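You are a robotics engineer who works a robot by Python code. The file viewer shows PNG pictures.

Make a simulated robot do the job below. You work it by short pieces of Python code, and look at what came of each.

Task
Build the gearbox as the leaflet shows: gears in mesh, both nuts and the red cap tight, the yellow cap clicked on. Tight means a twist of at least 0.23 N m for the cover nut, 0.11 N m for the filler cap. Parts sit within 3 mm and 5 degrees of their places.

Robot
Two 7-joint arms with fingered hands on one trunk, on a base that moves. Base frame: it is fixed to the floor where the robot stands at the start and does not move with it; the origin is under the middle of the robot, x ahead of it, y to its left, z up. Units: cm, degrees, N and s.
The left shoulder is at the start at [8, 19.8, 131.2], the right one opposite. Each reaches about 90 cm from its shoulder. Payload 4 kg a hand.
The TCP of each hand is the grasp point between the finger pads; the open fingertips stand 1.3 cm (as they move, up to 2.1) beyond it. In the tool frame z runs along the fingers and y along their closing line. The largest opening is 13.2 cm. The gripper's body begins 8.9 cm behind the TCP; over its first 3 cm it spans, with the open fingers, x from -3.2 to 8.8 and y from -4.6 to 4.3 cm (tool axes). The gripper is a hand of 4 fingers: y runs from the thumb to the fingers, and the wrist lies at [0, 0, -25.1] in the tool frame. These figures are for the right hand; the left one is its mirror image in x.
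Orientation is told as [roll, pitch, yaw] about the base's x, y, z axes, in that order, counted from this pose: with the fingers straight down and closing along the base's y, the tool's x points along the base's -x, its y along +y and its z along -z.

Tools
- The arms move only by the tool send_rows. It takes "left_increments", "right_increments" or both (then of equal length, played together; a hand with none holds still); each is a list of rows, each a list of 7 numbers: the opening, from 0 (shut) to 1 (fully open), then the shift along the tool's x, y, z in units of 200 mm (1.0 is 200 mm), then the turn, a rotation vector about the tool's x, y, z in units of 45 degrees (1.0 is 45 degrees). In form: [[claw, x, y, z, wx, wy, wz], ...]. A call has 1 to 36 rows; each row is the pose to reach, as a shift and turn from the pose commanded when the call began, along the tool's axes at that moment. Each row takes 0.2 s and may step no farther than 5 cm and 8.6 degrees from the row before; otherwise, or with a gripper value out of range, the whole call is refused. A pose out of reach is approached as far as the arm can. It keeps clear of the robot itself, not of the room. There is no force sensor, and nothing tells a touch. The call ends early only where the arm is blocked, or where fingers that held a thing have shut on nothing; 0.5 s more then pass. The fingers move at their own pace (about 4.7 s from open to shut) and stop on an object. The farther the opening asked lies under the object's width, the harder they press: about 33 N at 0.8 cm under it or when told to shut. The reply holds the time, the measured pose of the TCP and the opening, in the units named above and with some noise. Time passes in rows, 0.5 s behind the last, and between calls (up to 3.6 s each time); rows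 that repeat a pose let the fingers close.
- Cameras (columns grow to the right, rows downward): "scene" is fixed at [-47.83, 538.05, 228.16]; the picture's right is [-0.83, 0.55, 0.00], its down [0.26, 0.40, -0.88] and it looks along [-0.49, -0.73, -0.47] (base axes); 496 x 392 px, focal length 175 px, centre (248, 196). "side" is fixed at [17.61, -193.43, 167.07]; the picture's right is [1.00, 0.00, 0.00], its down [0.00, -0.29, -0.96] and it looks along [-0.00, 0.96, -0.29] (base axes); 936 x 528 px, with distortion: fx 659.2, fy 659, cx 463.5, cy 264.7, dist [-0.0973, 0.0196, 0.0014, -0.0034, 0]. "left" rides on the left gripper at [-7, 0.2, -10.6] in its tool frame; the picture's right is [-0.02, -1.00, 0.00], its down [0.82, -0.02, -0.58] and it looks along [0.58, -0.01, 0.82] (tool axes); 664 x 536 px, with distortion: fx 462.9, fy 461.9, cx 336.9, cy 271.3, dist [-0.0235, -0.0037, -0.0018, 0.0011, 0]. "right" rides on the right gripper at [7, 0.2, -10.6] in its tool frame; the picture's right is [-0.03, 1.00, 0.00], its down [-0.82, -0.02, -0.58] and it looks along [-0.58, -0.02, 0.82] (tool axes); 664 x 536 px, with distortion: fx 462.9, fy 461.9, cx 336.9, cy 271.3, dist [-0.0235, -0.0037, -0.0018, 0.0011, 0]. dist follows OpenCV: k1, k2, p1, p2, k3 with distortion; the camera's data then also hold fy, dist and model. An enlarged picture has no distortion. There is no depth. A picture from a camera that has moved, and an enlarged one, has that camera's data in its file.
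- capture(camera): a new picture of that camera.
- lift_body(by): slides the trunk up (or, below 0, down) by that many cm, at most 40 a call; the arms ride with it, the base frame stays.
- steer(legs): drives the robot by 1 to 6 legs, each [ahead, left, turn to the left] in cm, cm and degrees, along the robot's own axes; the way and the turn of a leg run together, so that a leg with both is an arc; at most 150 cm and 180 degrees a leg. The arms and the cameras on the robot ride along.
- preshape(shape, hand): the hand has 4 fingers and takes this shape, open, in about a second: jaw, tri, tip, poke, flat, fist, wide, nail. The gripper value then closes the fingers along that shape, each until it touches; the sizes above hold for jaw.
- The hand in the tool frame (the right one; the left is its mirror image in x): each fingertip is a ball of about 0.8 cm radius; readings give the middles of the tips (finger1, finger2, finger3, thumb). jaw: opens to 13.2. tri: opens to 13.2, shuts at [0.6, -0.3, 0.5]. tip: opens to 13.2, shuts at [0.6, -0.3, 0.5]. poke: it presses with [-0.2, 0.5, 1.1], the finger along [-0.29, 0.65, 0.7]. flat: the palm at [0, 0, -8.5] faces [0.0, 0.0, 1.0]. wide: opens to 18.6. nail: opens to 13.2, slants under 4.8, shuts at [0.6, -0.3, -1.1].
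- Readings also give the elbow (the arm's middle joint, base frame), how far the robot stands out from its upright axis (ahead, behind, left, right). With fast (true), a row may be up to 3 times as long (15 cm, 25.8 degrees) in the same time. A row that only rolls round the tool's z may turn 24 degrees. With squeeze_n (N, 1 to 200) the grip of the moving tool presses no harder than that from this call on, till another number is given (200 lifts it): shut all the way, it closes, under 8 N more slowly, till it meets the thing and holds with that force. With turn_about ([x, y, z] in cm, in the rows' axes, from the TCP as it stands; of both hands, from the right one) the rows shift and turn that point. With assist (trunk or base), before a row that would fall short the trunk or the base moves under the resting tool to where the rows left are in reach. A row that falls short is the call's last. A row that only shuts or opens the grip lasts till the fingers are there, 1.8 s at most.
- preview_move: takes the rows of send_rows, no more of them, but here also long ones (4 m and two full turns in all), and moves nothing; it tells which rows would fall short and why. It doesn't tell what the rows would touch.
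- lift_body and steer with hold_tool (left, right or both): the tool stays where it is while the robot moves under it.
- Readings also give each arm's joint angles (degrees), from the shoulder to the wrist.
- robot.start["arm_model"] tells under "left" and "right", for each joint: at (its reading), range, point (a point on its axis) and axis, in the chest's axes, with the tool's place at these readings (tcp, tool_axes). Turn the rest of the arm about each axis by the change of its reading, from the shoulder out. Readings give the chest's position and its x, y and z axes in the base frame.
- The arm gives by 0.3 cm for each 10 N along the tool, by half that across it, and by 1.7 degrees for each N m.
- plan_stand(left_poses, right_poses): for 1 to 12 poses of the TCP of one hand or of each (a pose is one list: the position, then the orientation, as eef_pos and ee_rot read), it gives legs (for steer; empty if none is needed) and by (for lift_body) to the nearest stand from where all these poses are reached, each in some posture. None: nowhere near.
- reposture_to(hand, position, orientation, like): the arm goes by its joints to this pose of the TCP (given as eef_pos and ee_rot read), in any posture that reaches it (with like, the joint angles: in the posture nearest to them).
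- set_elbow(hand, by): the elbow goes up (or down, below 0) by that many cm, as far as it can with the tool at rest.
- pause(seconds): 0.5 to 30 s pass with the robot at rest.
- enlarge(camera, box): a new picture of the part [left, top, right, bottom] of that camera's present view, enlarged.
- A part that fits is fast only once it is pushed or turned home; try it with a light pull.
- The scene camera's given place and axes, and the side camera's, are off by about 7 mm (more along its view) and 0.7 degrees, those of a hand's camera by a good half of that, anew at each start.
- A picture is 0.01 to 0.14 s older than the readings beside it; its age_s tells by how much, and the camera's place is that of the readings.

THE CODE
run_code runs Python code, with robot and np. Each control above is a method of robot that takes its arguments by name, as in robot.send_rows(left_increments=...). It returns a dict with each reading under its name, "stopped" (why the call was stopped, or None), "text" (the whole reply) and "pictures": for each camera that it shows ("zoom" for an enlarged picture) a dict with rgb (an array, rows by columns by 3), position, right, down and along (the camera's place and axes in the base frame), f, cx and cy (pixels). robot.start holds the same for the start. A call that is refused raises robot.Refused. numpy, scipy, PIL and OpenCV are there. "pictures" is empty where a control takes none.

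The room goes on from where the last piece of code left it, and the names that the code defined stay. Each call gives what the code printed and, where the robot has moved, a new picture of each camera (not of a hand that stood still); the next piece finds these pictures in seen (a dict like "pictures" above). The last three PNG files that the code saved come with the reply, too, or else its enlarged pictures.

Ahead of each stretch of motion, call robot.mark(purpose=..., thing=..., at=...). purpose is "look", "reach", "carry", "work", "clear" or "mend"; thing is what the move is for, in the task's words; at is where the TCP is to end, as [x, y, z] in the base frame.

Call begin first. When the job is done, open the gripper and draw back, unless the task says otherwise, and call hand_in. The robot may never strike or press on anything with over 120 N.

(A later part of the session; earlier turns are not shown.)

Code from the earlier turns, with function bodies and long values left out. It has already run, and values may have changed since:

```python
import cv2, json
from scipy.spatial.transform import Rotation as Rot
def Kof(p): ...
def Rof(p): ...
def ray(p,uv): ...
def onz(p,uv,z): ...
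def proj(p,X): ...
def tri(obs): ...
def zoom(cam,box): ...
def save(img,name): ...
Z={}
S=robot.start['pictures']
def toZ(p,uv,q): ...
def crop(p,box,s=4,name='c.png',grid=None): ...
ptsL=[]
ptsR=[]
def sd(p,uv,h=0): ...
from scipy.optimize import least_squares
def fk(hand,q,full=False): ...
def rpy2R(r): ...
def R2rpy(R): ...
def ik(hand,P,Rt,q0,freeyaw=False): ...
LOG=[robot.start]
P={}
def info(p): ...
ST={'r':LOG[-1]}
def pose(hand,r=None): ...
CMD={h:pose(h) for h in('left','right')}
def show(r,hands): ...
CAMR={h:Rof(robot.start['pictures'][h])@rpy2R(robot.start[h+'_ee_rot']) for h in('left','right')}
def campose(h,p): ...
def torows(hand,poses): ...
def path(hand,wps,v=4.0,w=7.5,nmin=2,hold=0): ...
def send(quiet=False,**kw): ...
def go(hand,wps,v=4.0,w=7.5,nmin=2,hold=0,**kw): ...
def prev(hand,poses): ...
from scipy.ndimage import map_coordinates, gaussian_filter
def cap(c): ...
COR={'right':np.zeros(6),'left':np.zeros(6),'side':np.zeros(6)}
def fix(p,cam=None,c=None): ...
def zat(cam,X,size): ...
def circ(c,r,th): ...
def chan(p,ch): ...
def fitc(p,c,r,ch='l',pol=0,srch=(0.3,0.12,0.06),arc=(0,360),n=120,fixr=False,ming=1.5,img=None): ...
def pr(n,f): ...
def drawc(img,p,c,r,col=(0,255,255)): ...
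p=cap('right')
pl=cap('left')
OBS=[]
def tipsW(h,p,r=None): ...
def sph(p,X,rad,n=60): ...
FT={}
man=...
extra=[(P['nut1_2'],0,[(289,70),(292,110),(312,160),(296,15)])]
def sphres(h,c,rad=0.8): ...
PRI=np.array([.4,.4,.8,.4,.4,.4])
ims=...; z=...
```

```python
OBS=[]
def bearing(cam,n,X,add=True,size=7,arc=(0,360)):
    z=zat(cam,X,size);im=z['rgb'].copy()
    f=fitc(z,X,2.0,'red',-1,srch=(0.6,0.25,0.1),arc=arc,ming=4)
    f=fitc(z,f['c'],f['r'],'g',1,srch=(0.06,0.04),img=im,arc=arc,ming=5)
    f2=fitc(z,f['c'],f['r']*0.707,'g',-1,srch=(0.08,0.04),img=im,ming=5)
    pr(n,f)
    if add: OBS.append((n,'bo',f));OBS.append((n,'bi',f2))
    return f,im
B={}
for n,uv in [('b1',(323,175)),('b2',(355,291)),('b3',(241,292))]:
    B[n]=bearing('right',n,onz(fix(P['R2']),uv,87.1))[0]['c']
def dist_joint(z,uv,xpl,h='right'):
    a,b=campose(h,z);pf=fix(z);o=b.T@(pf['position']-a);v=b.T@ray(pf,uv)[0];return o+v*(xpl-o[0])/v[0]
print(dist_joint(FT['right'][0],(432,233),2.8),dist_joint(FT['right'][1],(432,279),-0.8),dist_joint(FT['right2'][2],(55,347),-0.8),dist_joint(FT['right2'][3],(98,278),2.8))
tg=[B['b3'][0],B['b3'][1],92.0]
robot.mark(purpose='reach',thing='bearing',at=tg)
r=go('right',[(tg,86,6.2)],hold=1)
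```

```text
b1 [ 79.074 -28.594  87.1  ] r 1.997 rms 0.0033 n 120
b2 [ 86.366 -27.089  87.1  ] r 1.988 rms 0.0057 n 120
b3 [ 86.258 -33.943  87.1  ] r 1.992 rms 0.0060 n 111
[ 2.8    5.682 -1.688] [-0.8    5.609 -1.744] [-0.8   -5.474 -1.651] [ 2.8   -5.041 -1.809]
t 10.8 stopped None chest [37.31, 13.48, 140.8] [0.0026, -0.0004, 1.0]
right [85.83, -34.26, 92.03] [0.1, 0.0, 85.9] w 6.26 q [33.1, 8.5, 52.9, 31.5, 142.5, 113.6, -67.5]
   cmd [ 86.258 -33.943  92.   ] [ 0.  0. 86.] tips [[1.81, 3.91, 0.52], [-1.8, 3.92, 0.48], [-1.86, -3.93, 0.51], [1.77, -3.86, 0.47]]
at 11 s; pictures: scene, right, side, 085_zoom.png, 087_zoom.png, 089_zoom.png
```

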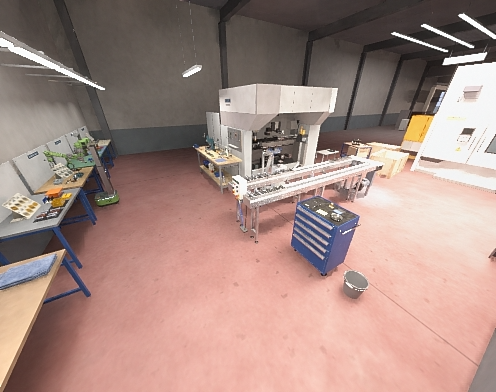

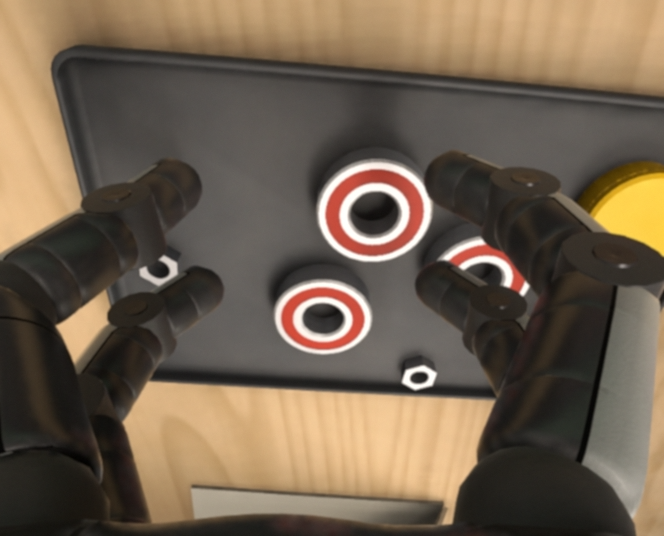

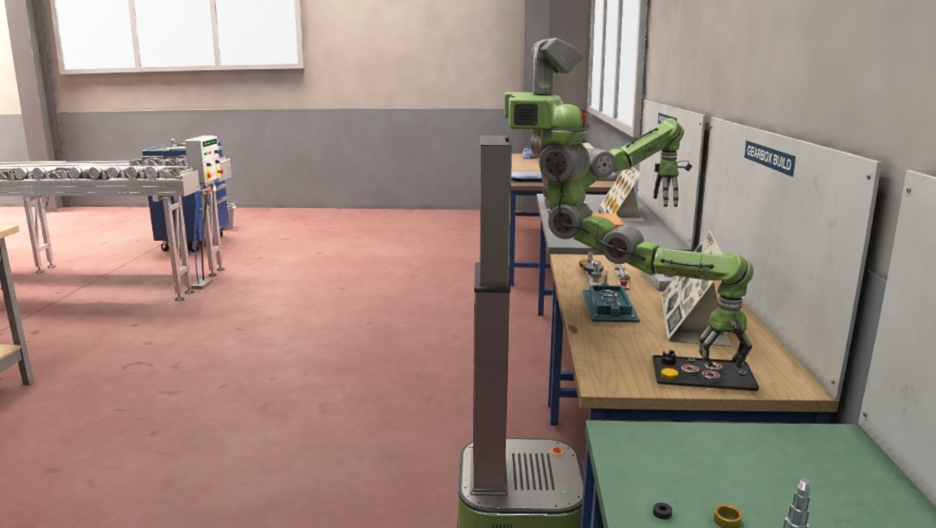

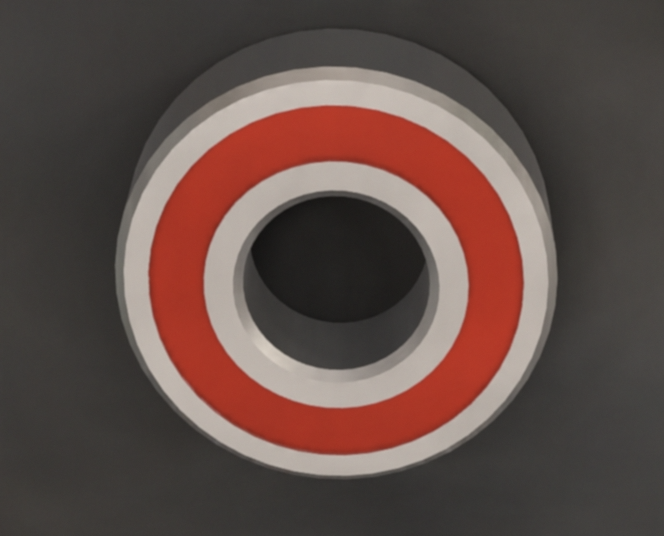

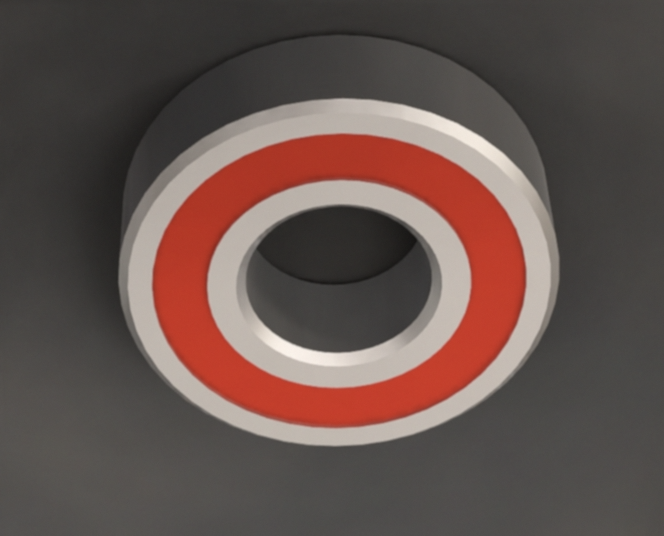

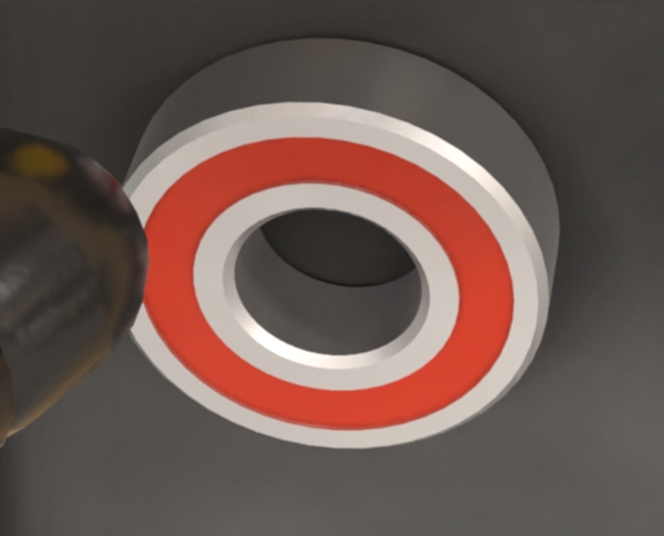

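```python
def sync(h):
    p=cap(h);a,b=campose(h,p);m,_=pose(h)
    print('sync',h,'cam',a,R2rpy(b),'read',m,'cmd',CMD[h][0]);return a,b
a,b=sync('right')
p=cap('right');p['cam']='right';P['R3']=p;ims=[]
for n,uv in [('b3',(374,208)),('b2',(322,316))]:
    f,im=bearing('right',n,onz(fix(p),uv,87.1));ims.append(im)
def nut(cam,n,X,z=None,add=True):
    z=z or zat(cam,X,4);im=z['rgb'].copy()
    f=fitc(z,X,0.55,'l',1,srch=(0.28,0.1,0.04),img=im,ming=3,n=60);pr(n,f)
    if add: OBS.append((n,'nh',f))
    return f,im
for n,uv in [('n1',(418,377)),('n2',(158,269))]:
    f,im=nut('right',n,onz(fix(p),uv,86.55));ims.append(im);P[n+'_3']=f['p']
nut('right','n1',onz(fix(P['nut1_2']),(338,283),86.55),P['nut1_2']);nut('right','n2',onz(fix(P['nut2_2']),(338,273),86.55),P['nut2_2'])
save(np.vstack([np.hstack(ims[:2]),np.hstack(ims[2:])]),'a.png')
ZG={'b1':'tb','b2':'tb','b3':'tb','n1':'tn','n2':'tn'}   # things that share a height
def viewfix(p,c,d):
    q=fix(p,c=c);Rr=Rot.from_rotvec(d[3:],degrees=True).as_matrix();q['position']=q['position']+d[:3]
    for k in('right','down','along'):q[k]=Rr@q[k]
    return q
def BA(obs=None,sp=0.06,sr=0.08,fw=0.15,rfix={},apply=True,verbose=True):
    obs=obs or OBS
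    names=sorted({o[0] for o in obs});kinds=sorted({o[1] for o in obs});zs=sorted({ZG.get(n,n) for n in names})
    views=sorted({(o[2]['p']['cam'],o[2]['p']['t']) for o in obs if o[2]['p']['cam']!='side'});cams=sorted({o[2]['p']['cam'] for o in obs})
    ix={};x0=[]
    def add(k,v): ix[k]=slice(len(x0),len(x0)+len(v));x0.extend(v)
    for c in cams: add(('c',c),list(COR[c]))
    for v in views: add(('v',v),[0.]*6)
    for n in names: add(('xy',n),list([o for o in obs if o[0]==n][-1][2]['c'][:2]))
    for z in zs: add(('z',z),[[o for o in obs if ZG.get(o[0],o[0])==z][-1][2]['c'][2]])
    for k in kinds: add(('r',k),[[o for o in obs if o[1]==k][-1][2]['r']])
    pre=[]
    for n,k,f in obs:
        uv=f['uv'][np.linspace(0,len(f['uv'])-1,min(24,len(f['uv']))).astype(int)];pre.append(ray(f['p'],uv)@Rof(f['p']).T)
    def res(x):
        out=[];cache={}
        for (n,k,f),vc in zip(obs,pre):
            p=f['p'];key=(p['cam'],p.get('t'))
            if key not in cache:
                q=viewfix(p,x[ix['c',p['cam']]],x[ix['v',key]] if p['cam']!='side' else np.zeros(6));cache[key]=(q['position'],np.array([q['right'],q['down'],q['along']]))
            o,Rq=cache[key];v=vc@Rq;z=x[ix['z',ZG.get(n,n)]][0];t=(z-o[2])/v[:,2];W=o[:2]+v[:,:2]*t[:,None]
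            if k=='pt': out.append(((W-x[ix['xy',n]])/(t[:,None]*f.get('s',6e-4))).ravel())
            else: out.append((np.linalg.norm(W-x[ix['xy',n]],axis=1)-x[ix['r',k]])/(t*f.get('s',4e-4)))
        for c in cams:
            out.append(x[ix['c',c]]/(PRI*(2 if c=='side' else 1.2)))
            if c!='side': out.append(sphres(c,x[ix['c',c]])/fw/2)
        for v in views: out.append(x[ix['v',v]]/np.array([sp]*3+[sr]*3))
        for k in rfix: out.append((x[ix['r',k]]-rfix[k])/0.002)
        if 'pt' in kinds: out.append(x[ix['r','pt']])
        return np.concatenate(out)
    s=least_squares(res,np.array(x0),loss='soft_l1',f_scale=2.0);x=s.x
    sd=np.sqrt(np.diag(np.linalg.pinv(s.jac.T@s.jac)))
    if verbose:
        for k in ix:
            if k[0]!='v' or verbose>1 or k[1] in sorted(views,key=lambda v:v[1])[-4:]: print(k,x[ix[k]],'' if k[0]=='v' else '+- %s'%sd[ix[k]])
        print('rms',np.sqrt(np.mean(s.fun**2)))
    if apply:
        for c in cams: COR[c]=x[ix['c',c]]
    E={n:np.r_[x[ix['xy',n]],x[ix['z',ZG.get(n,n)]]] for n in names};E['r']={k:x[ix['r',k]][0] for k in kinds};E['v']={v:x[ix['v',v]] for v in views}
    return E
E=BA();print(CAMR['right'].T@COR['right'][:3])
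```

```text
sync right cam [ 85.812 -34.118  92.185] [ 0.303 -0.049 86.006] read [ 85.83 -34.26  92.03] cmd [ 86.258 -33.943  92.   ]
b3 [ 83.745 -32.304  87.1  ] r 2.007 rms 0.0045 n 120
b2 [ 86.562 -26.883  87.1  ] r 2.001 rms 0.0068 n 120
n1 [ 81.907 -21.701  86.55 ] r 0.525 rms 0.0035 n 60
n2 [ 93.78  -30.258  86.55 ] r 0.532 rms 0.0024 n 46
n1 [ 81.696 -21.827  86.55 ] r 0.526 rms 0.0020 n 60
n2 [ 93.437 -30.427  86.55 ] r 0.524 rms 0.0028 n 60
('c', 'right') [ -0.15   -2.242  -1.265 -10.264   3.147   0.938] +- [0.148 0.095 0.229 0.113 0.497 0.491]
('v', ('right', 7.0)) [-0.017  0.008 -0.528  4.283 -0.09  -9.261] 
('v', ('right', 10.8)) [ 0.017 -0.008  0.531 -0.05  -0.245  1.689] 
('xy', 'b1') [ 78.163 -28.707] +- [0.097 0.1  ]
('xy', 'b2') [ 85.673 -28.389] +- [0.104 0.085]
('xy', 'b3') [ 83.686 -33.898] +- [0.093 0.099]
('xy', 'n1') [ 81.411 -23.465] +- [0.114 0.117]
('xy', 'n2') [ 91.44  -32.183] +- [0.142 0.114]
('z', 'tb') [90.973] +- [0.431]
('z', 'tn') [91.082] +- [0.432]
('r', 'bi') [1.259] +- [0.014]
('r', 'bo') [1.788] +- [0.02]
('r', 'nh') [0.477] +- [0.006]
rms 16.98868158478547
[ 2.564 -0.081  0.258]
at 11 s; pictures: a.png
```

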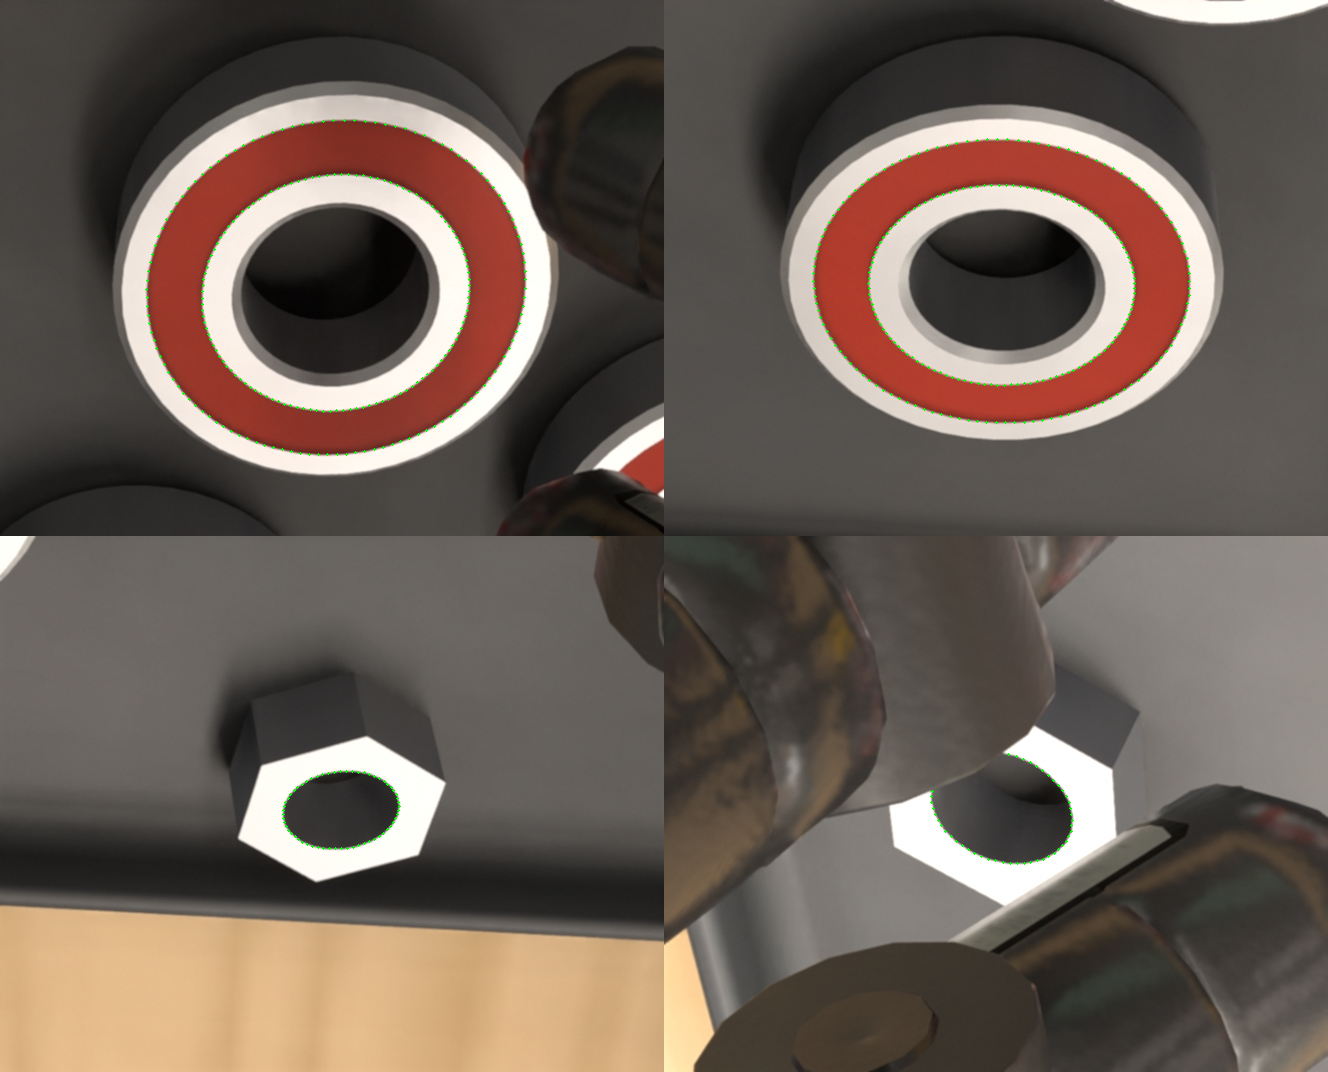

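```python
COR['right']=np.array([0.906,0.334,-1.15,0.154,-0.689,0.278])
OBS=[(('b3m' if (o[0]=='b3' and o[2]['p']['t']>10) else o[0]),o[1],o[2]) for o in OBS];ZG['b3m']='tb'
E=BA();print(CAMR['right'].T@COR['right'][:3])
z=zoom('side',[630,310,786,398]);z['cam']='side';P['S3']=z;save(z['rgb'],'c.png')
```

```text
('c', 'right') [ 0.76   0.228 -1.066 -0.299 -0.066 -0.061] +- [0.084 0.079 0.19  0.074 0.217 0.291]
('v', ('right', 7.0)) [ 0.014  0.003  0.034 -0.006  0.004 -0.04 ] 
('v', ('right', 10.8)) [-0.014 -0.003 -0.034  0.015  0.005  0.048] 
('xy', 'b1') [ 79.146 -28.518] +- [0.072 0.062]
('xy', 'b2') [ 86.408 -26.95 ] +- [0.069 0.065]
('xy', 'b3') [ 86.344 -33.755] +- [0.075 0.08 ]
('xy', 'b3m') [ 83.692 -32.353] +- [0.065 0.069]
('xy', 'n1') [ 81.731 -21.755] +- [0.077 0.086]
('xy', 'n2') [ 93.565 -30.203] +- [0.115 0.093]
('z', 'tb') [87.264] +- [0.156]
('z', 'tn') [86.674] +- [0.16]
('r', 'bi') [1.402] +- [0.013]
('r', 'bo') [1.983] +- [0.018]
('r', 'nh') [0.525] +- [0.005]
rms 0.20593004630714803
[ 0.407  0.773 -1.002]
at 11 s; pictures: c.png
```

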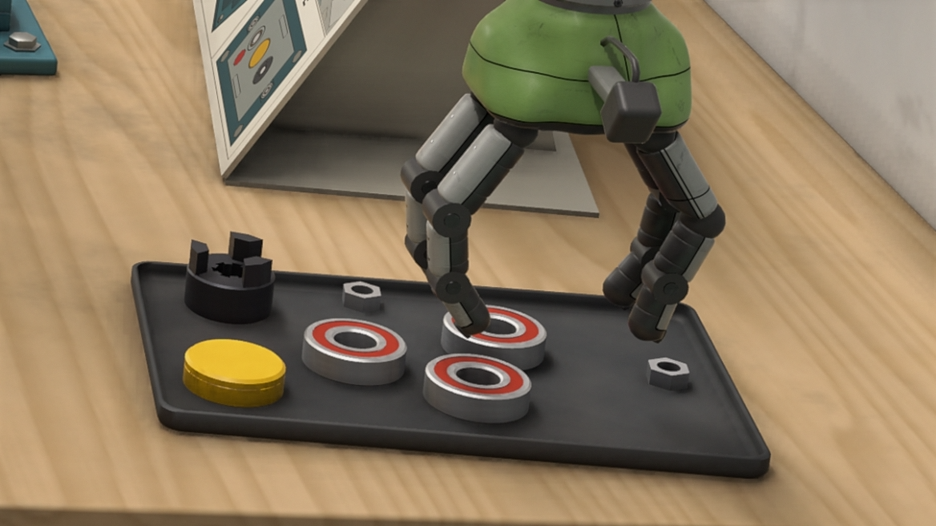

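```python
E=BA(rfix={'bo':2.0},verbose=False)
z=P['S3'];pts=[(E['b1'],(355,341)),(E['b2'],(494,327)),(E['b3m'],(478,376)),(E['n1'],(362,290)),(E['n2'],(668,366))]
s=least_squares(lambda c:np.r_[np.concatenate([proj(fix(z,c=c),X)-uv for X,uv in pts]),c/(PRI*1.8)],np.zeros(6));COR['side']=s.x;print(s.x,s.fun[:10])
for n in('b1','b3m'):
    f=fitc(z,E[n],2.0,'red',-1,srch=(0.25,0.15),ming=4);pr(n,f);f['s']=2e-4;OBS.append((n,'bo',f))
im=cv2.resize(z['rgb'],None,fx=3,fy=3,interpolation=cv2.INTER_CUBIC)
for X in tipsW('right',P['R3']):
    for u in sph(fix(z),X+E['v']['right',10.8][:3],0.8,30): cv2.circle(im,(int(3*u[0]+1),int(3*u[1]+1)),1,(0,255,0),-1)
for zz_ in (0,-1.4):
    for u in proj(fix(z),circ(E['b3m']+[0,0,zz_],2.35,np.linspace(0,6.28,50))): cv2.circle(im,(int(3*u[0]+1),int(3*u[1]+1)),1,(0,255,255),-1)
save(im[600:1350,1100:2300],'a.png')
print({k:v for k,v in E.items() if k!='v'},COR['right'])
for z_ in [84.5,85,85.5,86]:
    A=onz(fix(S['left'],'left'),ptsL,z_);B_=onz(fix(S['right'],'right'),ptsR,z_)
    pa=np.polyfit(A[:,1],A[:,0],1);pb=np.polyfit(B_[:,1],B_[:,0],1);print(z_,pa,pb,np.polyval(pa,10),np.polyval(pb,10))
pl=cap('left');pl['cam']='left'
ims=[]
for n,uv in(('s_in',(474,273)),('s_mid',(523,276)),('s_out',(574,278))):
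    X=onz(fix(pl),uv,87.2);P[n]=zat('left',X,8);ims.append(P[n]['rgb']);print(n,X)
save(np.hstack(ims),'b.png')
```

```text
[-0.145 -0.306 -1.019 -0.127 -0.383  0.243] [-0.179 -0.677  0.372 -1.214  0.095  0.053 -0.596  1.207  0.271  0.629]
b1 [ 79.187 -28.322  87.198] r 1.977 rms 0.0129 n 120
b3m [ 83.739 -32.258  87.198] r 1.975 rms 0.0134 n 117
{'b1': array([ 79.112, -28.518,  87.198]), 'b2': array([ 86.436, -26.937,  87.198]), 'b3': array([ 86.37 , -33.801,  87.198]), 'b3m': array([ 83.696, -32.386,  87.198]), 'n1': array([ 81.721, -21.698,  86.602]), 'n2': array([ 93.654, -30.219,  86.602]), 'r': {'bi': np.float64(1.414266396728102), 'bo': np.float64(1.999794027499235), 'nh': np.float64(0.5299159753122425)}} [ 0.759  0.199 -1.202 -0.301 -0.073 -0.052]
84.5 [ 0.056 49.241] [ 0.058 49.141] 49.80257577245404 49.7191585330358
85 [ 0.056 49.367] [ 0.058 48.928] 49.92848952326769 49.50663672773594
85.5 [ 0.056 49.493] [ 0.058 48.716] 50.05440327408133 49.29411492243608
86 [ 0.056 49.619] [ 0.058 48.503] 50.18031702489497 49.0815931171362
s_in [67.639 30.979 87.2  ]
s_mid [67.262 25.291 87.2  ]
s_out [67.021 19.324 87.2  ]
at 11 s; pictures: a.png, b.png
```

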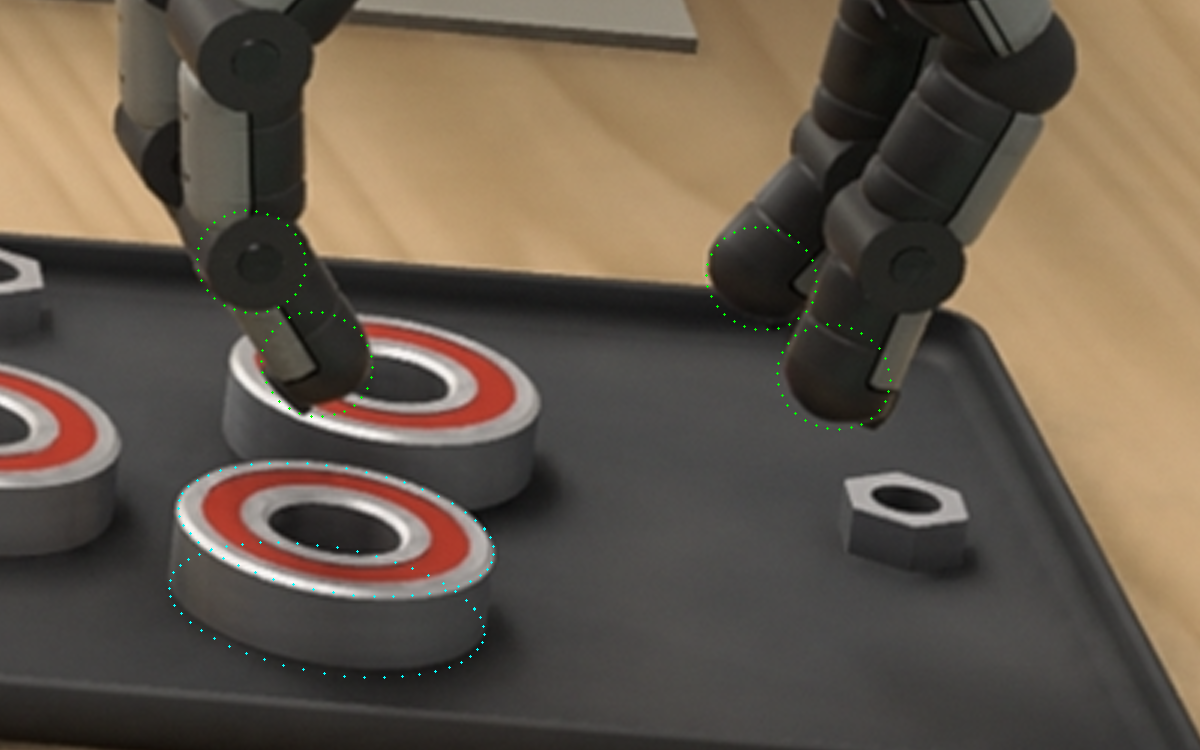

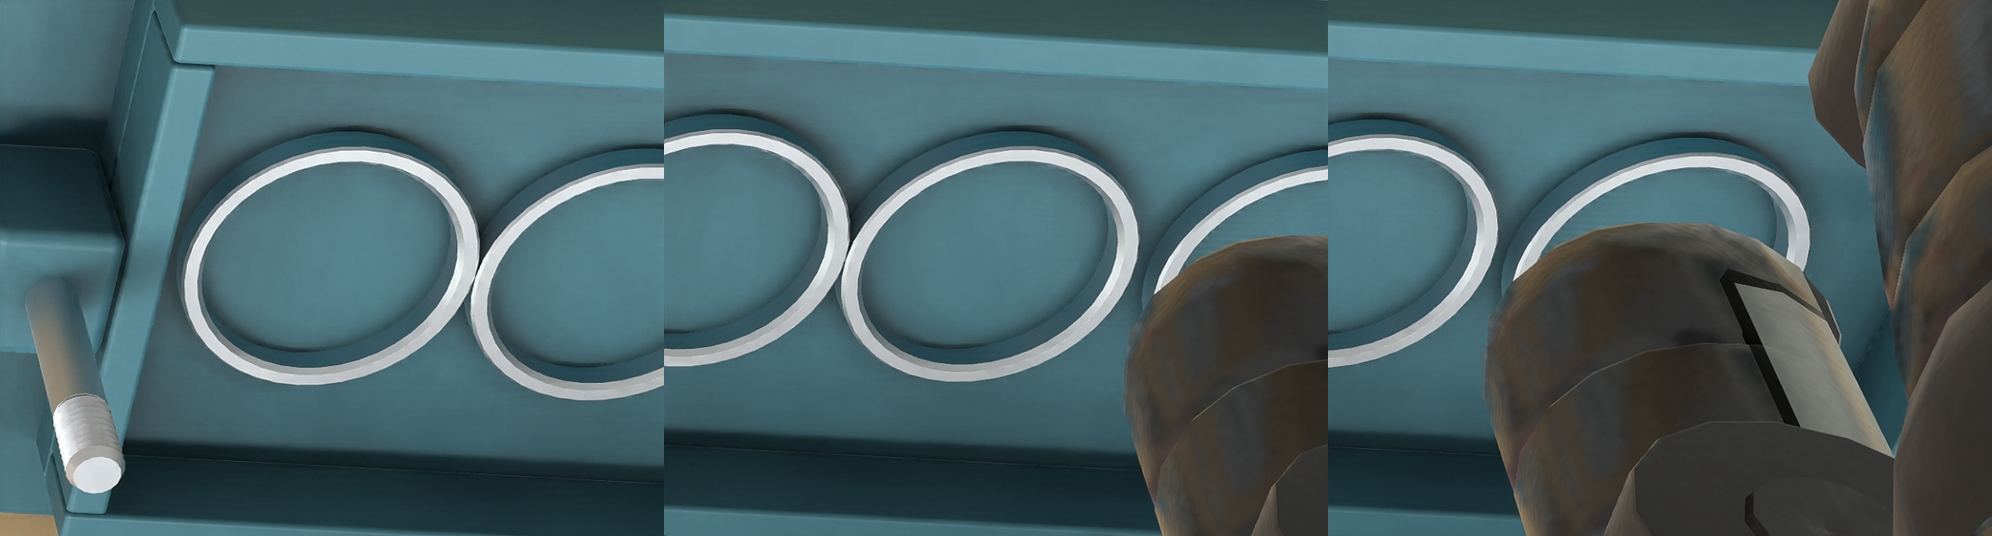

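```python
PAIRS={'left':[],'right':[]}
for h in PAIRS: PAIRS[h].append((robot.start['pictures'][h],robot.start))
PAIRS['right']+=[(P['R2'],LOG[-2]),(P['R3'],LOG[-1])];PAIRS['left']+=[(P['L2'],LOG[-2]),(pl,LOG[-1])]
def sync(h,setp=False):
    p=cap(h);p['cam']=h;p['t']=ST['r']['time_s'];a,b=campose(h,p);m,_=pose(h)
    if PAIRS[h][-1][1] is not ST['r']: PAIRS[h].append(({k:v for k,v in p.items() if k!='rgb'},ST['r']))
    print('sync',h,'cam',a,R2rpy(b),'read',m,'cam-cmd',a-CMD[h][0])
    if setp: CMD[h]=(a,CMD[h][1])
    return a,b,p
sync('right',True)
tg=np.array([E['b2'][0],E['b2'][1],89.6])
robot.mark(purpose='reach',thing='bearing',at=[tg[0],tg[1],87.3])
r=go('right',[(tg,50,5.2)],hold=1)
a,b,p=sync('right')
f,im=bearing('right','b2',E['b2']);save(im,'a.png')
E=BA(rfix={'bo':2.0});print('in tool',b.T@(E['b2']-a-E['v']['right',p['t']][:3]))
```

```text
sync right cam [ 85.812 -34.118  92.185] [ 0.303 -0.049 86.006] read [ 85.83 -34.26  92.03] cam-cmd [-0.446 -0.175  0.185]
t 12.5 stopped None chest [37.31, 13.53, 140.8] [0.0026, -0.0001, 1.0]
right [86.55, -27.18, 89.34] [0.1, 0.2, 49.9] w 5.33 q [25.1, 2.1, 49.4, 41.9, 142.0, 114.4, -24.0]
   cmd [ 86.436 -26.937  89.6  ] [ 0.  0. 50.] tips [[1.73, 3.44, 0.52], [-1.77, 3.5, 0.5], [-1.8, -3.51, 0.54], [1.82, -3.42, 0.49]]
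sync right cam [ 86.592 -27.007  89.426] [ 0.114  0.112 50.018] read [ 86.55 -27.18  89.34] cam-cmd [ 0.156 -0.07  -0.174]
b2 [ 86.36  -27.009  87.198] r 1.978 rms 0.0015 n 120
('c', 'right') [ 0.745  0.208 -1.21  -0.299 -0.033 -0.071] +- [0.069 0.07  0.124 0.068 0.169 0.225]
('c', 'side') [-0.466  0.955 -1.667  0.074 -0.426 -0.287] +- [0.728 0.516 0.526 0.133 0.225 0.124]
('v', ('right', 7.0)) [-0.006  0.008  0.006 -0.017  0.009 -0.042] 
('v', ('right', 10.8)) [-0.003 -0.015 -0.105  0.009 -0.006  0.049] 
('v', ('right', 12.5)) [ 0.012  0.01   0.101  0.015  0.011 -0.   ] 
('xy', 'b1') [ 79.107 -28.524] +- [0.059 0.059]
('xy', 'b2') [ 86.431 -26.939] +- [0.059 0.058]
('xy', 'b3') [ 86.368 -33.803] +- [0.066 0.058]
('xy', 'b3m') [ 83.695 -32.39 ] +- [0.063 0.056]
('xy', 'n1') [ 81.712 -21.702] +- [0.065 0.058]
('xy', 'n2') [ 93.649 -30.217] +- [0.063 0.074]
('z', 'tb') [87.159] +- [0.136]
('z', 'tn') [86.564] +- [0.137]
('r', 'bi') [1.414] +- [0.002]
('r', 'bo') [2.] +- [0.002]
('r', 'nh') [0.53] +- [0.001]
rms 0.24746022230592804
in tool [0.063 0.165 2.368]
at 13 s; pictures: scene, right, side, a.png
```

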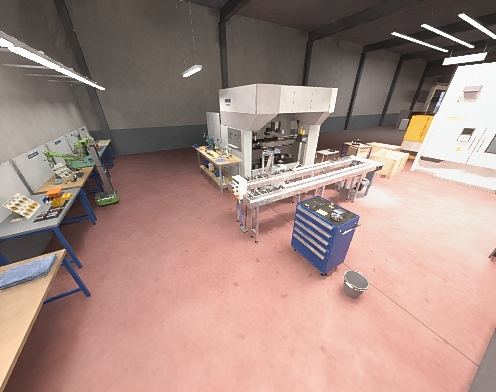

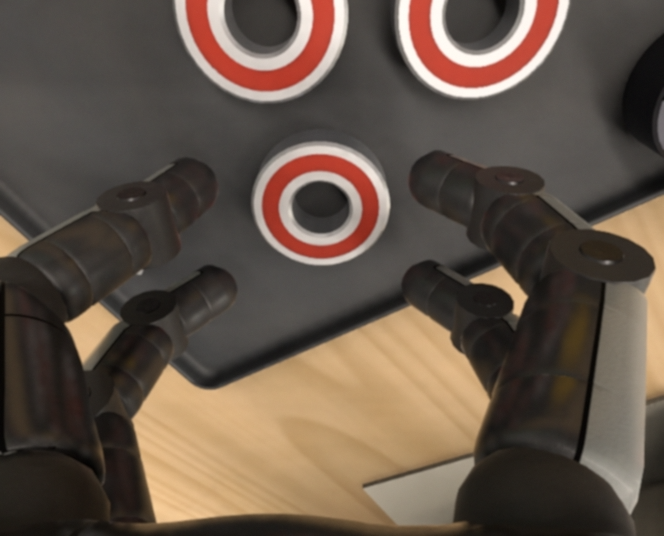

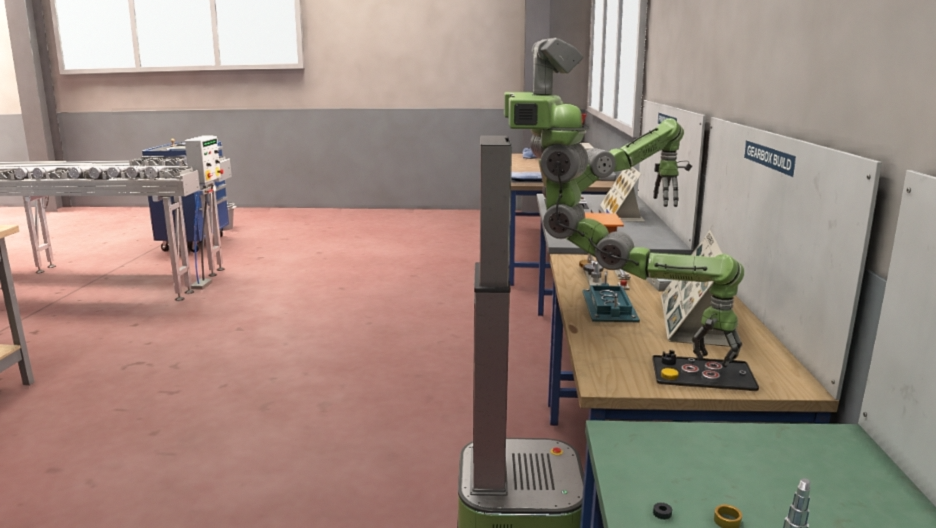

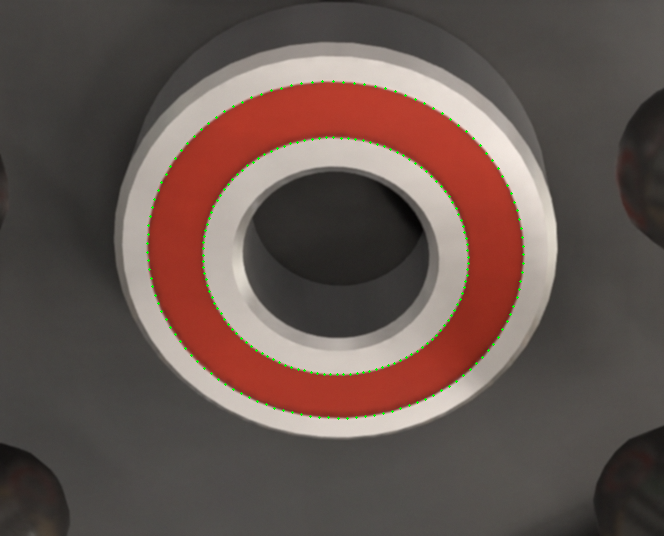

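```python
def rel(h,dt=(0,0,0),dw=(0,0,0),g=None,dyaw=0):
    p,Rc=CMD[h];e=R2rpy(Rc);e[2]+=dyaw;return (p+Rc@np.array(dt,float)+np.array(dw,float),e,g)
def grip(h,g,n=1,base=None):
    p,Rc=(base[0],base[1]) if base else CMD[h];return [(p,Rc,g/13.2)]*n
def fit3(fs,rs,free_tilt=True):
    """pose of concentric circles of known radii in the tool frame"""
    p=fs[0]['p'];h=p['cam'];pf=fix(p);a,b=campose(h,p);o=b.T@(pf['position']-a);V=[ray(fix(f['p']),f['uv'])@b for f in fs]
    def res(x):
        n=np.array([x[3],x[4],1]) if free_tilt else np.array([0,0,1.]);out=[]
        for v,r in zip(V,rs):
            W=o+v*(((x[:3]-o)@n)/(v@n))[:,None];out.append(np.linalg.norm(W-x[:3],axis=1)-r)
        return np.concatenate(out)
    s=least_squares(res,np.r_[b.T@(fs[0]['c']-a),0,0],loss='soft_l1',f_scale=0.005)
    return s.x[:3],np.degrees(s.x[3:]),s.fun.std()
def held_bearing(X=None):
    a,b,p=sync('right');n0=len(OBS);f,im=bearing('right','held',a+b@np.array([0,0,.1]) if X is None else X);fs=[OBS[-2][2],OBS[-1][2]];del OBS[n0:]
    o=fit3(fs,[2.0,1.414]);print('in tool',o);return o,im
robot.mark(purpose='reach',thing='bearing',at=[86.4,-26.9,87.25])
pp=path('right',[rel('right',(0.06,0.165,2.28))],v=1.0)
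r=send(right=pp+grip('right',5.2,1,pp[-1])+grip('right',0,2,pp[-1]),squeeze_n=15)
hb,im=held_bearing();save(im,'a.png')
z=zoom('side',[630,310,786,398]);save(z['rgb'],'c.png')
```

```text
t 15.2 stopped None chest [37.32, 13.51, 140.79] [0.0027, -0.0002, 1.0]
right [86.25, -26.86, 87.06] [0.2, 0.2, 50.0] w 2.79 q [25.0, 2.9, 45.9, 41.7, 144.3, 110.2, -21.8]
   cmd [ 86.271 -26.877  87.32 ] [ 0.  0. 50.] tips [[1.77, 2.1, 0.47], [-1.82, 2.23, 0.51], [-1.83, -2.16, 0.56], [2.03, -2.05, 0.55]]
sync right cam [ 86.463 -26.77   87.147] [ 0.212  0.103 50.188] read [ 86.25 -26.86  87.06] cam-cmd [ 0.192  0.107 -0.173]
held [ 86.374 -26.736  87.047] r 2.022 rms 0.0018 n 120
in tool (array([ 0.108,  0.099, -0.022]), array([-0.239, -0.111]), np.float64(0.0013269162494563124))
at 15 s; pictures: scene, right, side, a.png, c.png
```

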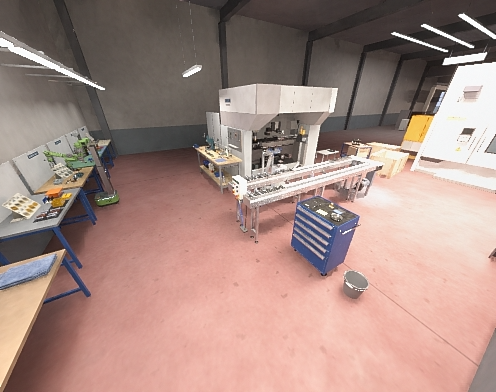

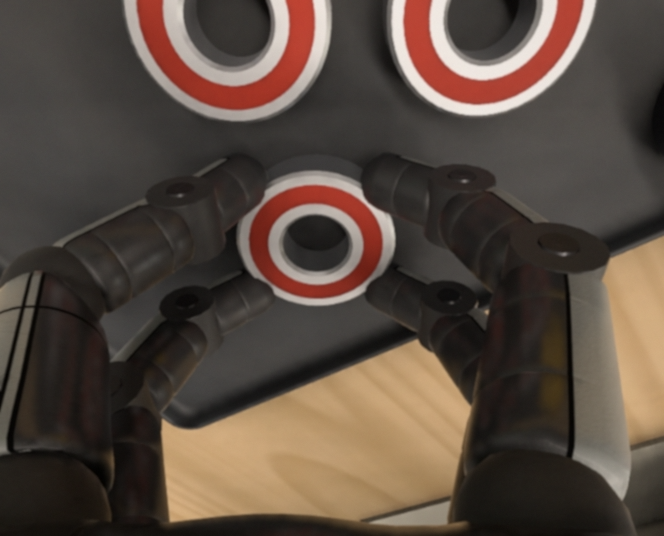

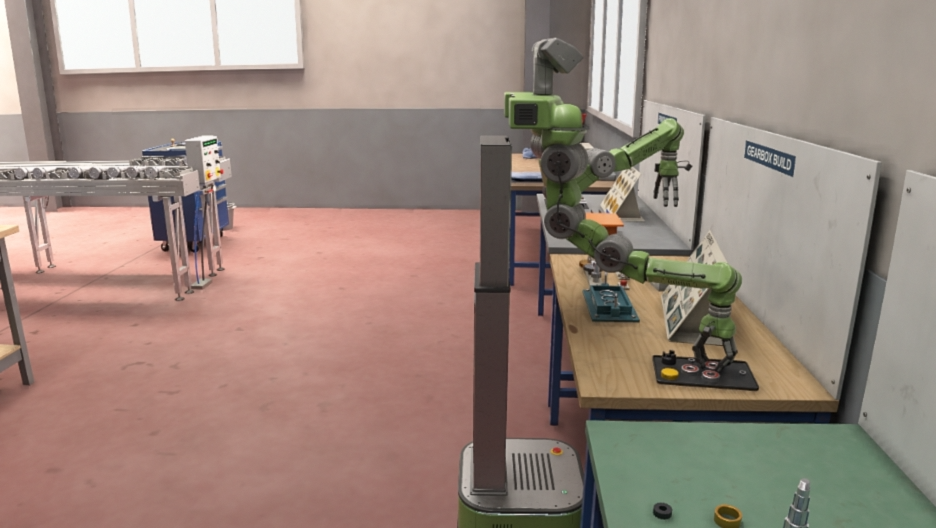

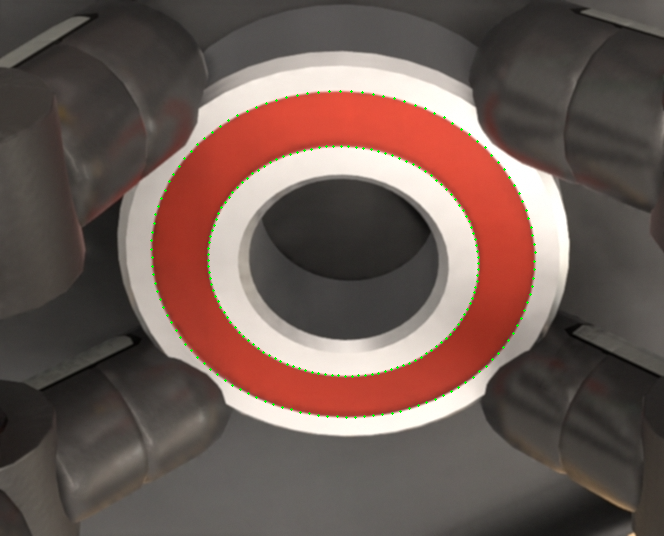

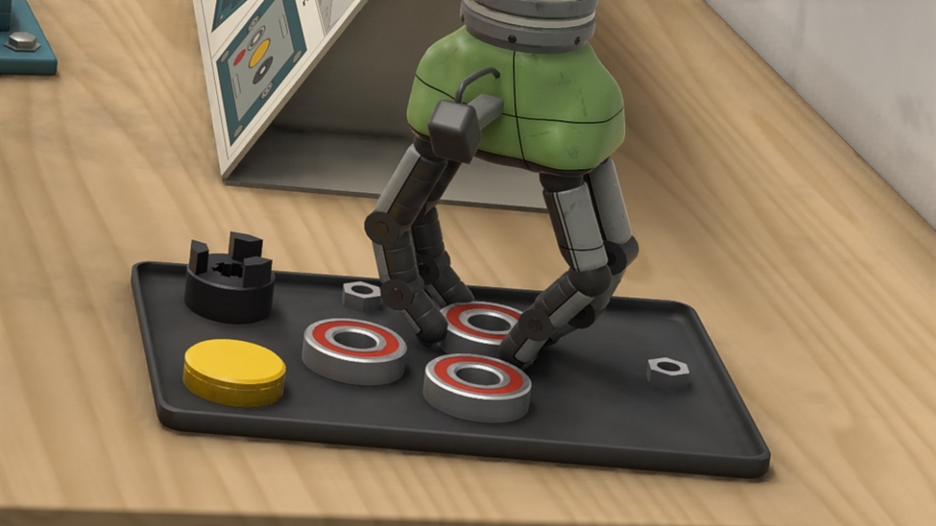

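```python
def overlay_tips(z,h,im=None,col=(0,255,0),p=None):
    im=z['rgb'].copy() if im is None else im
    for X in tipsW(h,p or cap(h)):
        for u in sph(fix(z),X,0.8,40): cv2.circle(im,(int(u[0]),int(u[1])),1,col,-1)
    return im
a,b,p=sync('right')
z=zat('right',a,9);save(overlay_tips(z,'right'),'a.png')
z=zoom('side',[686,352,740,383]);z['cam']='side';im=(255*(z['rgb']/255.)**0.6).astype(np.uint8);save(overlay_tips(z,'right',im),'c.png')
```

```text
sync right cam [ 86.463 -26.77   87.147] [ 0.212  0.103 50.188] read [ 86.25 -26.86  87.06] cam-cmd [ 0.192  0.107 -0.173]
at 15 s; pictures: a.png, c.png
```

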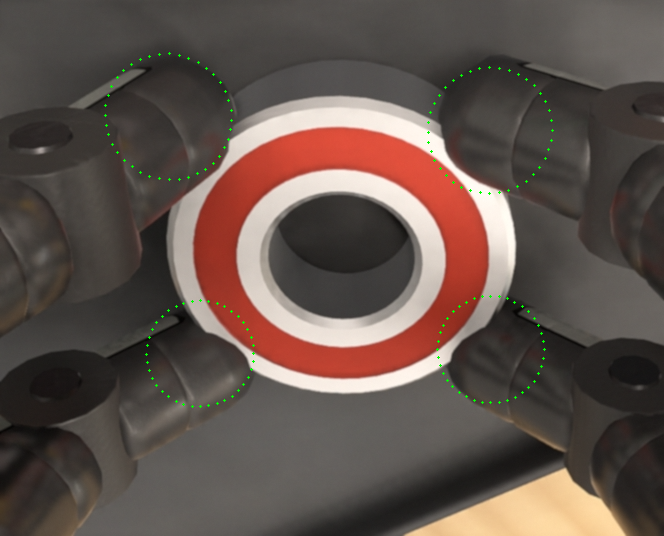

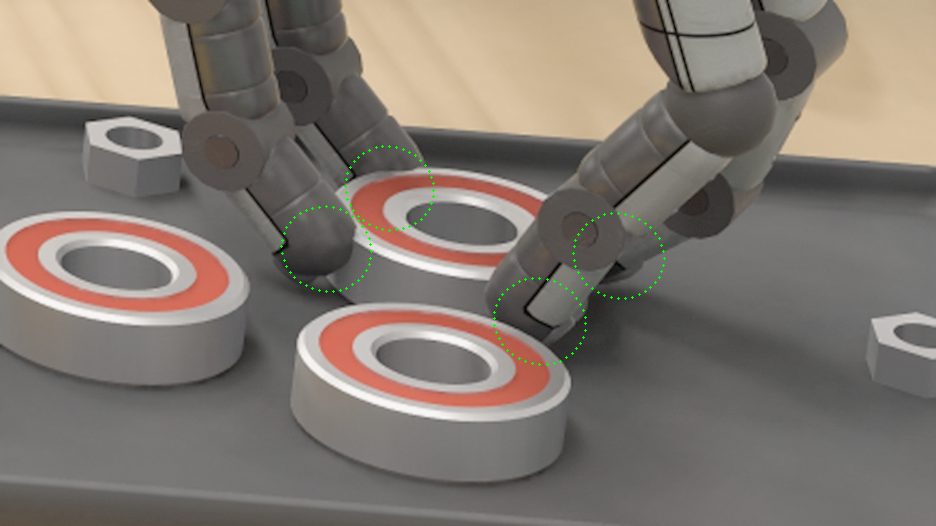

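```python
robot.mark(purpose='carry',thing='bearing',at=[67.6,31,88])
r=go('right',[rel('right',dw=(0,0,3.5))],v=1.5)
hb,im=held_bearing();save(im,'a.png')
z=zoom('side',[686,342,740,373]);z['cam']='side';im=(255*(z['rgb']/255.)**0.6).astype(np.uint8);save(overlay_tips(z,'right',im),'c.png')
```

```text
t 16.5 stopped None chest [37.32, 13.52, 140.79] [0.0027, -0.0002, 1.0]
right [86.21, -26.95, 90.52] [-0.1, 0.2, 50.2] w 2.8 q [25.2, 0.5, 51.8, 43.1, 140.5, 117.2, -25.7]
   cmd [ 86.271 -26.877  90.82 ] [ 0.  0. 50.] tips [[1.77, 2.1, 0.47], [-1.82, 2.23, 0.51], [-1.83, -2.16, 0.56], [2.03, -2.05, 0.55]]
sync right cam [ 86.297 -26.916  90.666] [ 0.183  0.112 50.175] read [ 86.21 -26.95  90.52] cam-cmd [ 0.027 -0.039 -0.154]
held [ 86.216 -26.885  90.566] r 2.022 rms 0.0016 n 120
in tool (array([ 0.108,  0.091, -0.027]), array([-0.122, -0.083]), np.float64(0.0013901693970826596))
at 16 s; pictures: scene, right, side, a.png, c.png
```

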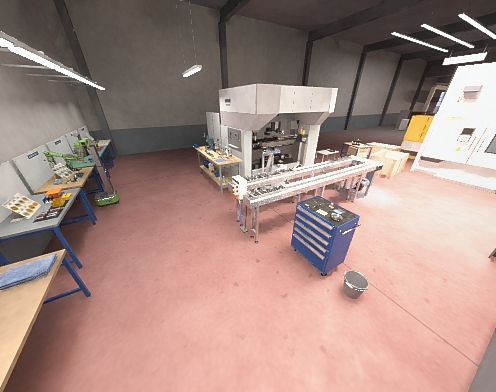

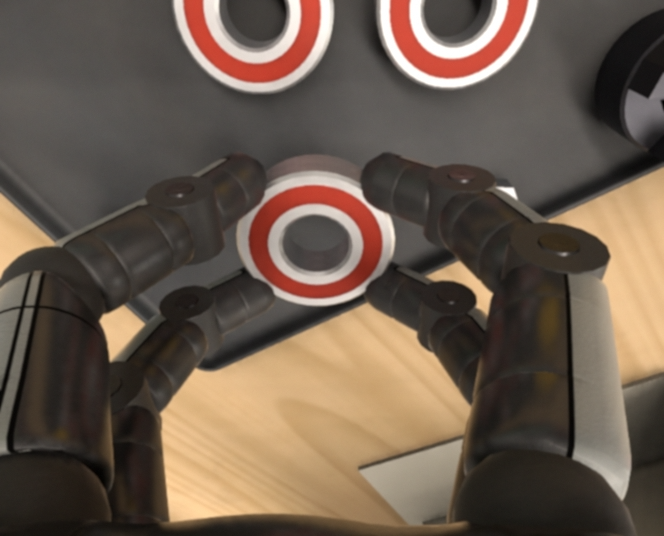

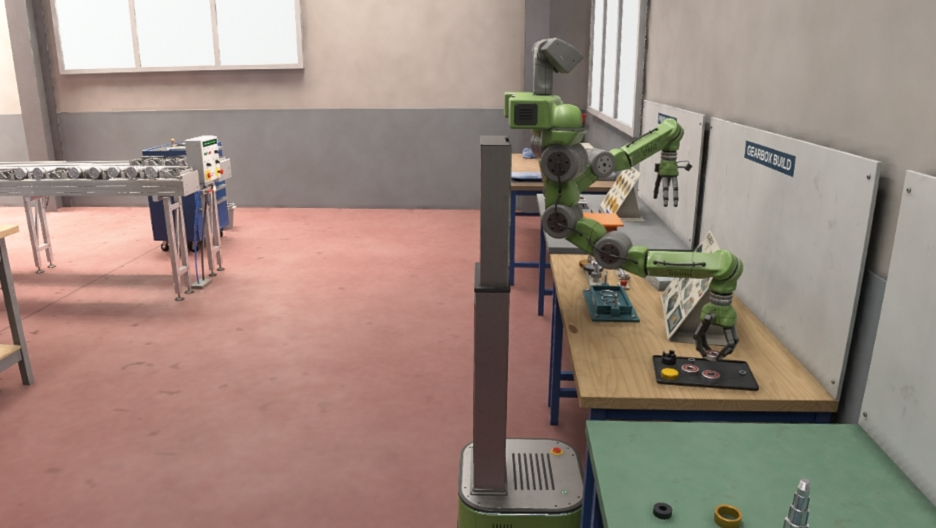

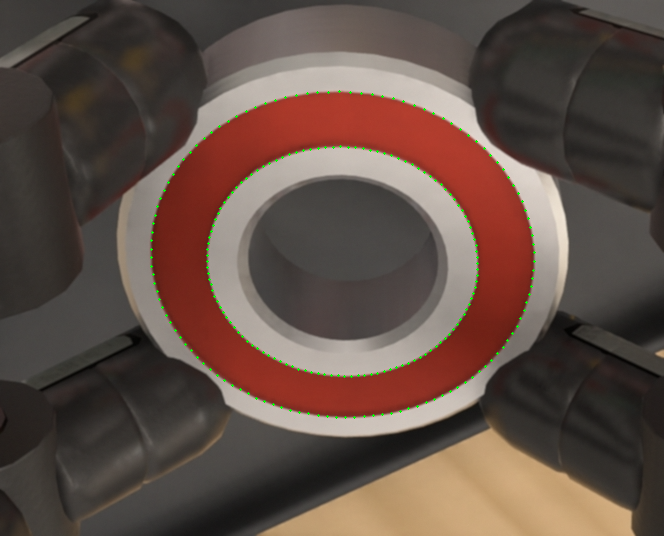

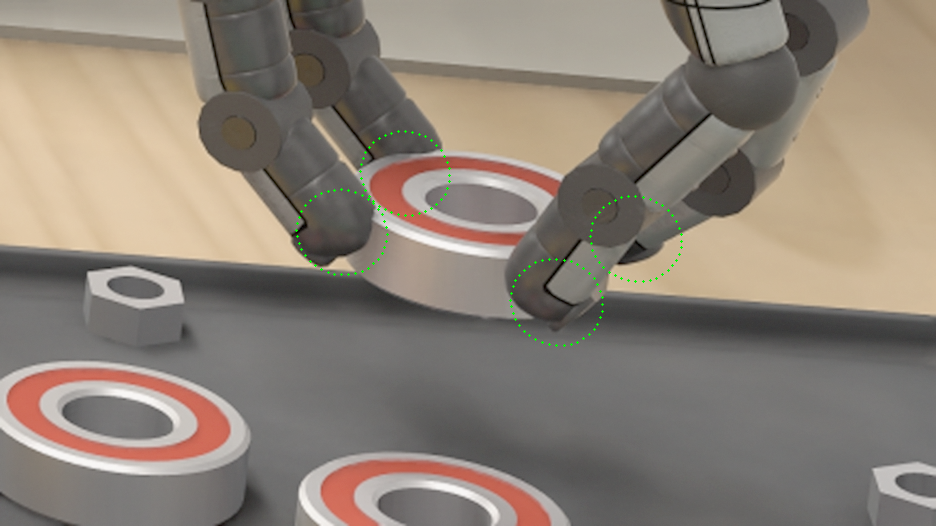

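```python
for k in Z: Z[k]['cam']='side' if k not in('r0','sc') else Z[k].get('cam')
hs=fix(Z['hous']);sh=fix(Z['shafts'])
print('seat in',tri([(fix(P['s_in']),(332,266)),(hs,(331,306))]))
print('seat mid',tri([(fix(P['s_mid']),(326,264)),(hs,(344,338))]))
print('stud far',tri([(fix(P['s_in']),(97,473)),(sh,(442,372))]))
pl=cap('left');pl['cam']='left';P['L3']=pl
for n,u1,u2 in(('in top',(326,320),(320,254)),('mid top',(241,300),(275,240)),('out top',(125,313),(238,56))):
    print(n,tri([(fix(pl),u1),(sh,u2)]))
print('red',tri([(fix(pl),(347,194)),(sh,(675,502))]))
```

```text
seat in (array([67.846, 31.586, 88.398]), array([0.641, 0.641]))
seat mid (array([67.511, 26.071, 88.264]), array([0.573, 0.573]))
stud far (array([68.077, 37.079, 94.781]), array([0.622, 0.622]))
in top (array([66.535, 47.829, 95.05 ]), array([0.61, 0.61]))
mid top (array([67.032, 56.764, 92.762]), array([0.749, 0.749]))
out top (array([67.569, 67.729, 95.609]), array([0.715, 0.715]))
red (array([77.136, 45.84 , 88.209]), array([0.62, 0.62]))
at 16 s; pictures: none, as the robot has not moved
```

```python
pp=path('right',[([79,-20,96.5],58,None),([70,-3,99.5],72,None),([68,16,99.5],84,None),([68.2,30.3,94],86.5,None)],hold=1)
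q=prev('right',pp)
if 'every row is in reach' in q['text']:
    r=send(right=pp)
    a,b,p=sync('right');P['R5']=p
    z=zoom('right',[150,0,490,274]);z['cam']='right';z['t']=p['t'];P['R5z']=z;save(z['rgb'],'a.png')
```

```text
18 rows every row is in reach
right fingertips at the last pose, as now bent (base frame): [[66.1, 28.6, 93.2], [66.3, 32.2, 93.2], [70.5, 32.0, 93.2], [70.2, 28.2, 93.2]]
t 22.0 stopped None chest [37.24, 13.84, 140.93] [0.0022, 0.0013, 1.0]
right [68.26, 30.23, 93.68] [0.3, -0.1, 86.1] w 2.8 q [-58.0, 8.1, 20.7, 82.2, 123.3, 143.9, 3.9]
   cmd [68.2 30.3 94. ] [ 0.   0.  86.5] tips [[1.77, 2.1, 0.47], [-1.82, 2.23, 0.51], [-1.83, -2.16, 0.56], [1.96, -1.97, 0.52]]
sync right cam [68.456 30.265 93.776] [ 0.322 -0.217 86.205] read [68.26 30.23 93.68] cam-cmd [ 0.256 -0.035 -0.224]
at 22 s; pictures: scene, right, side, a.png
```

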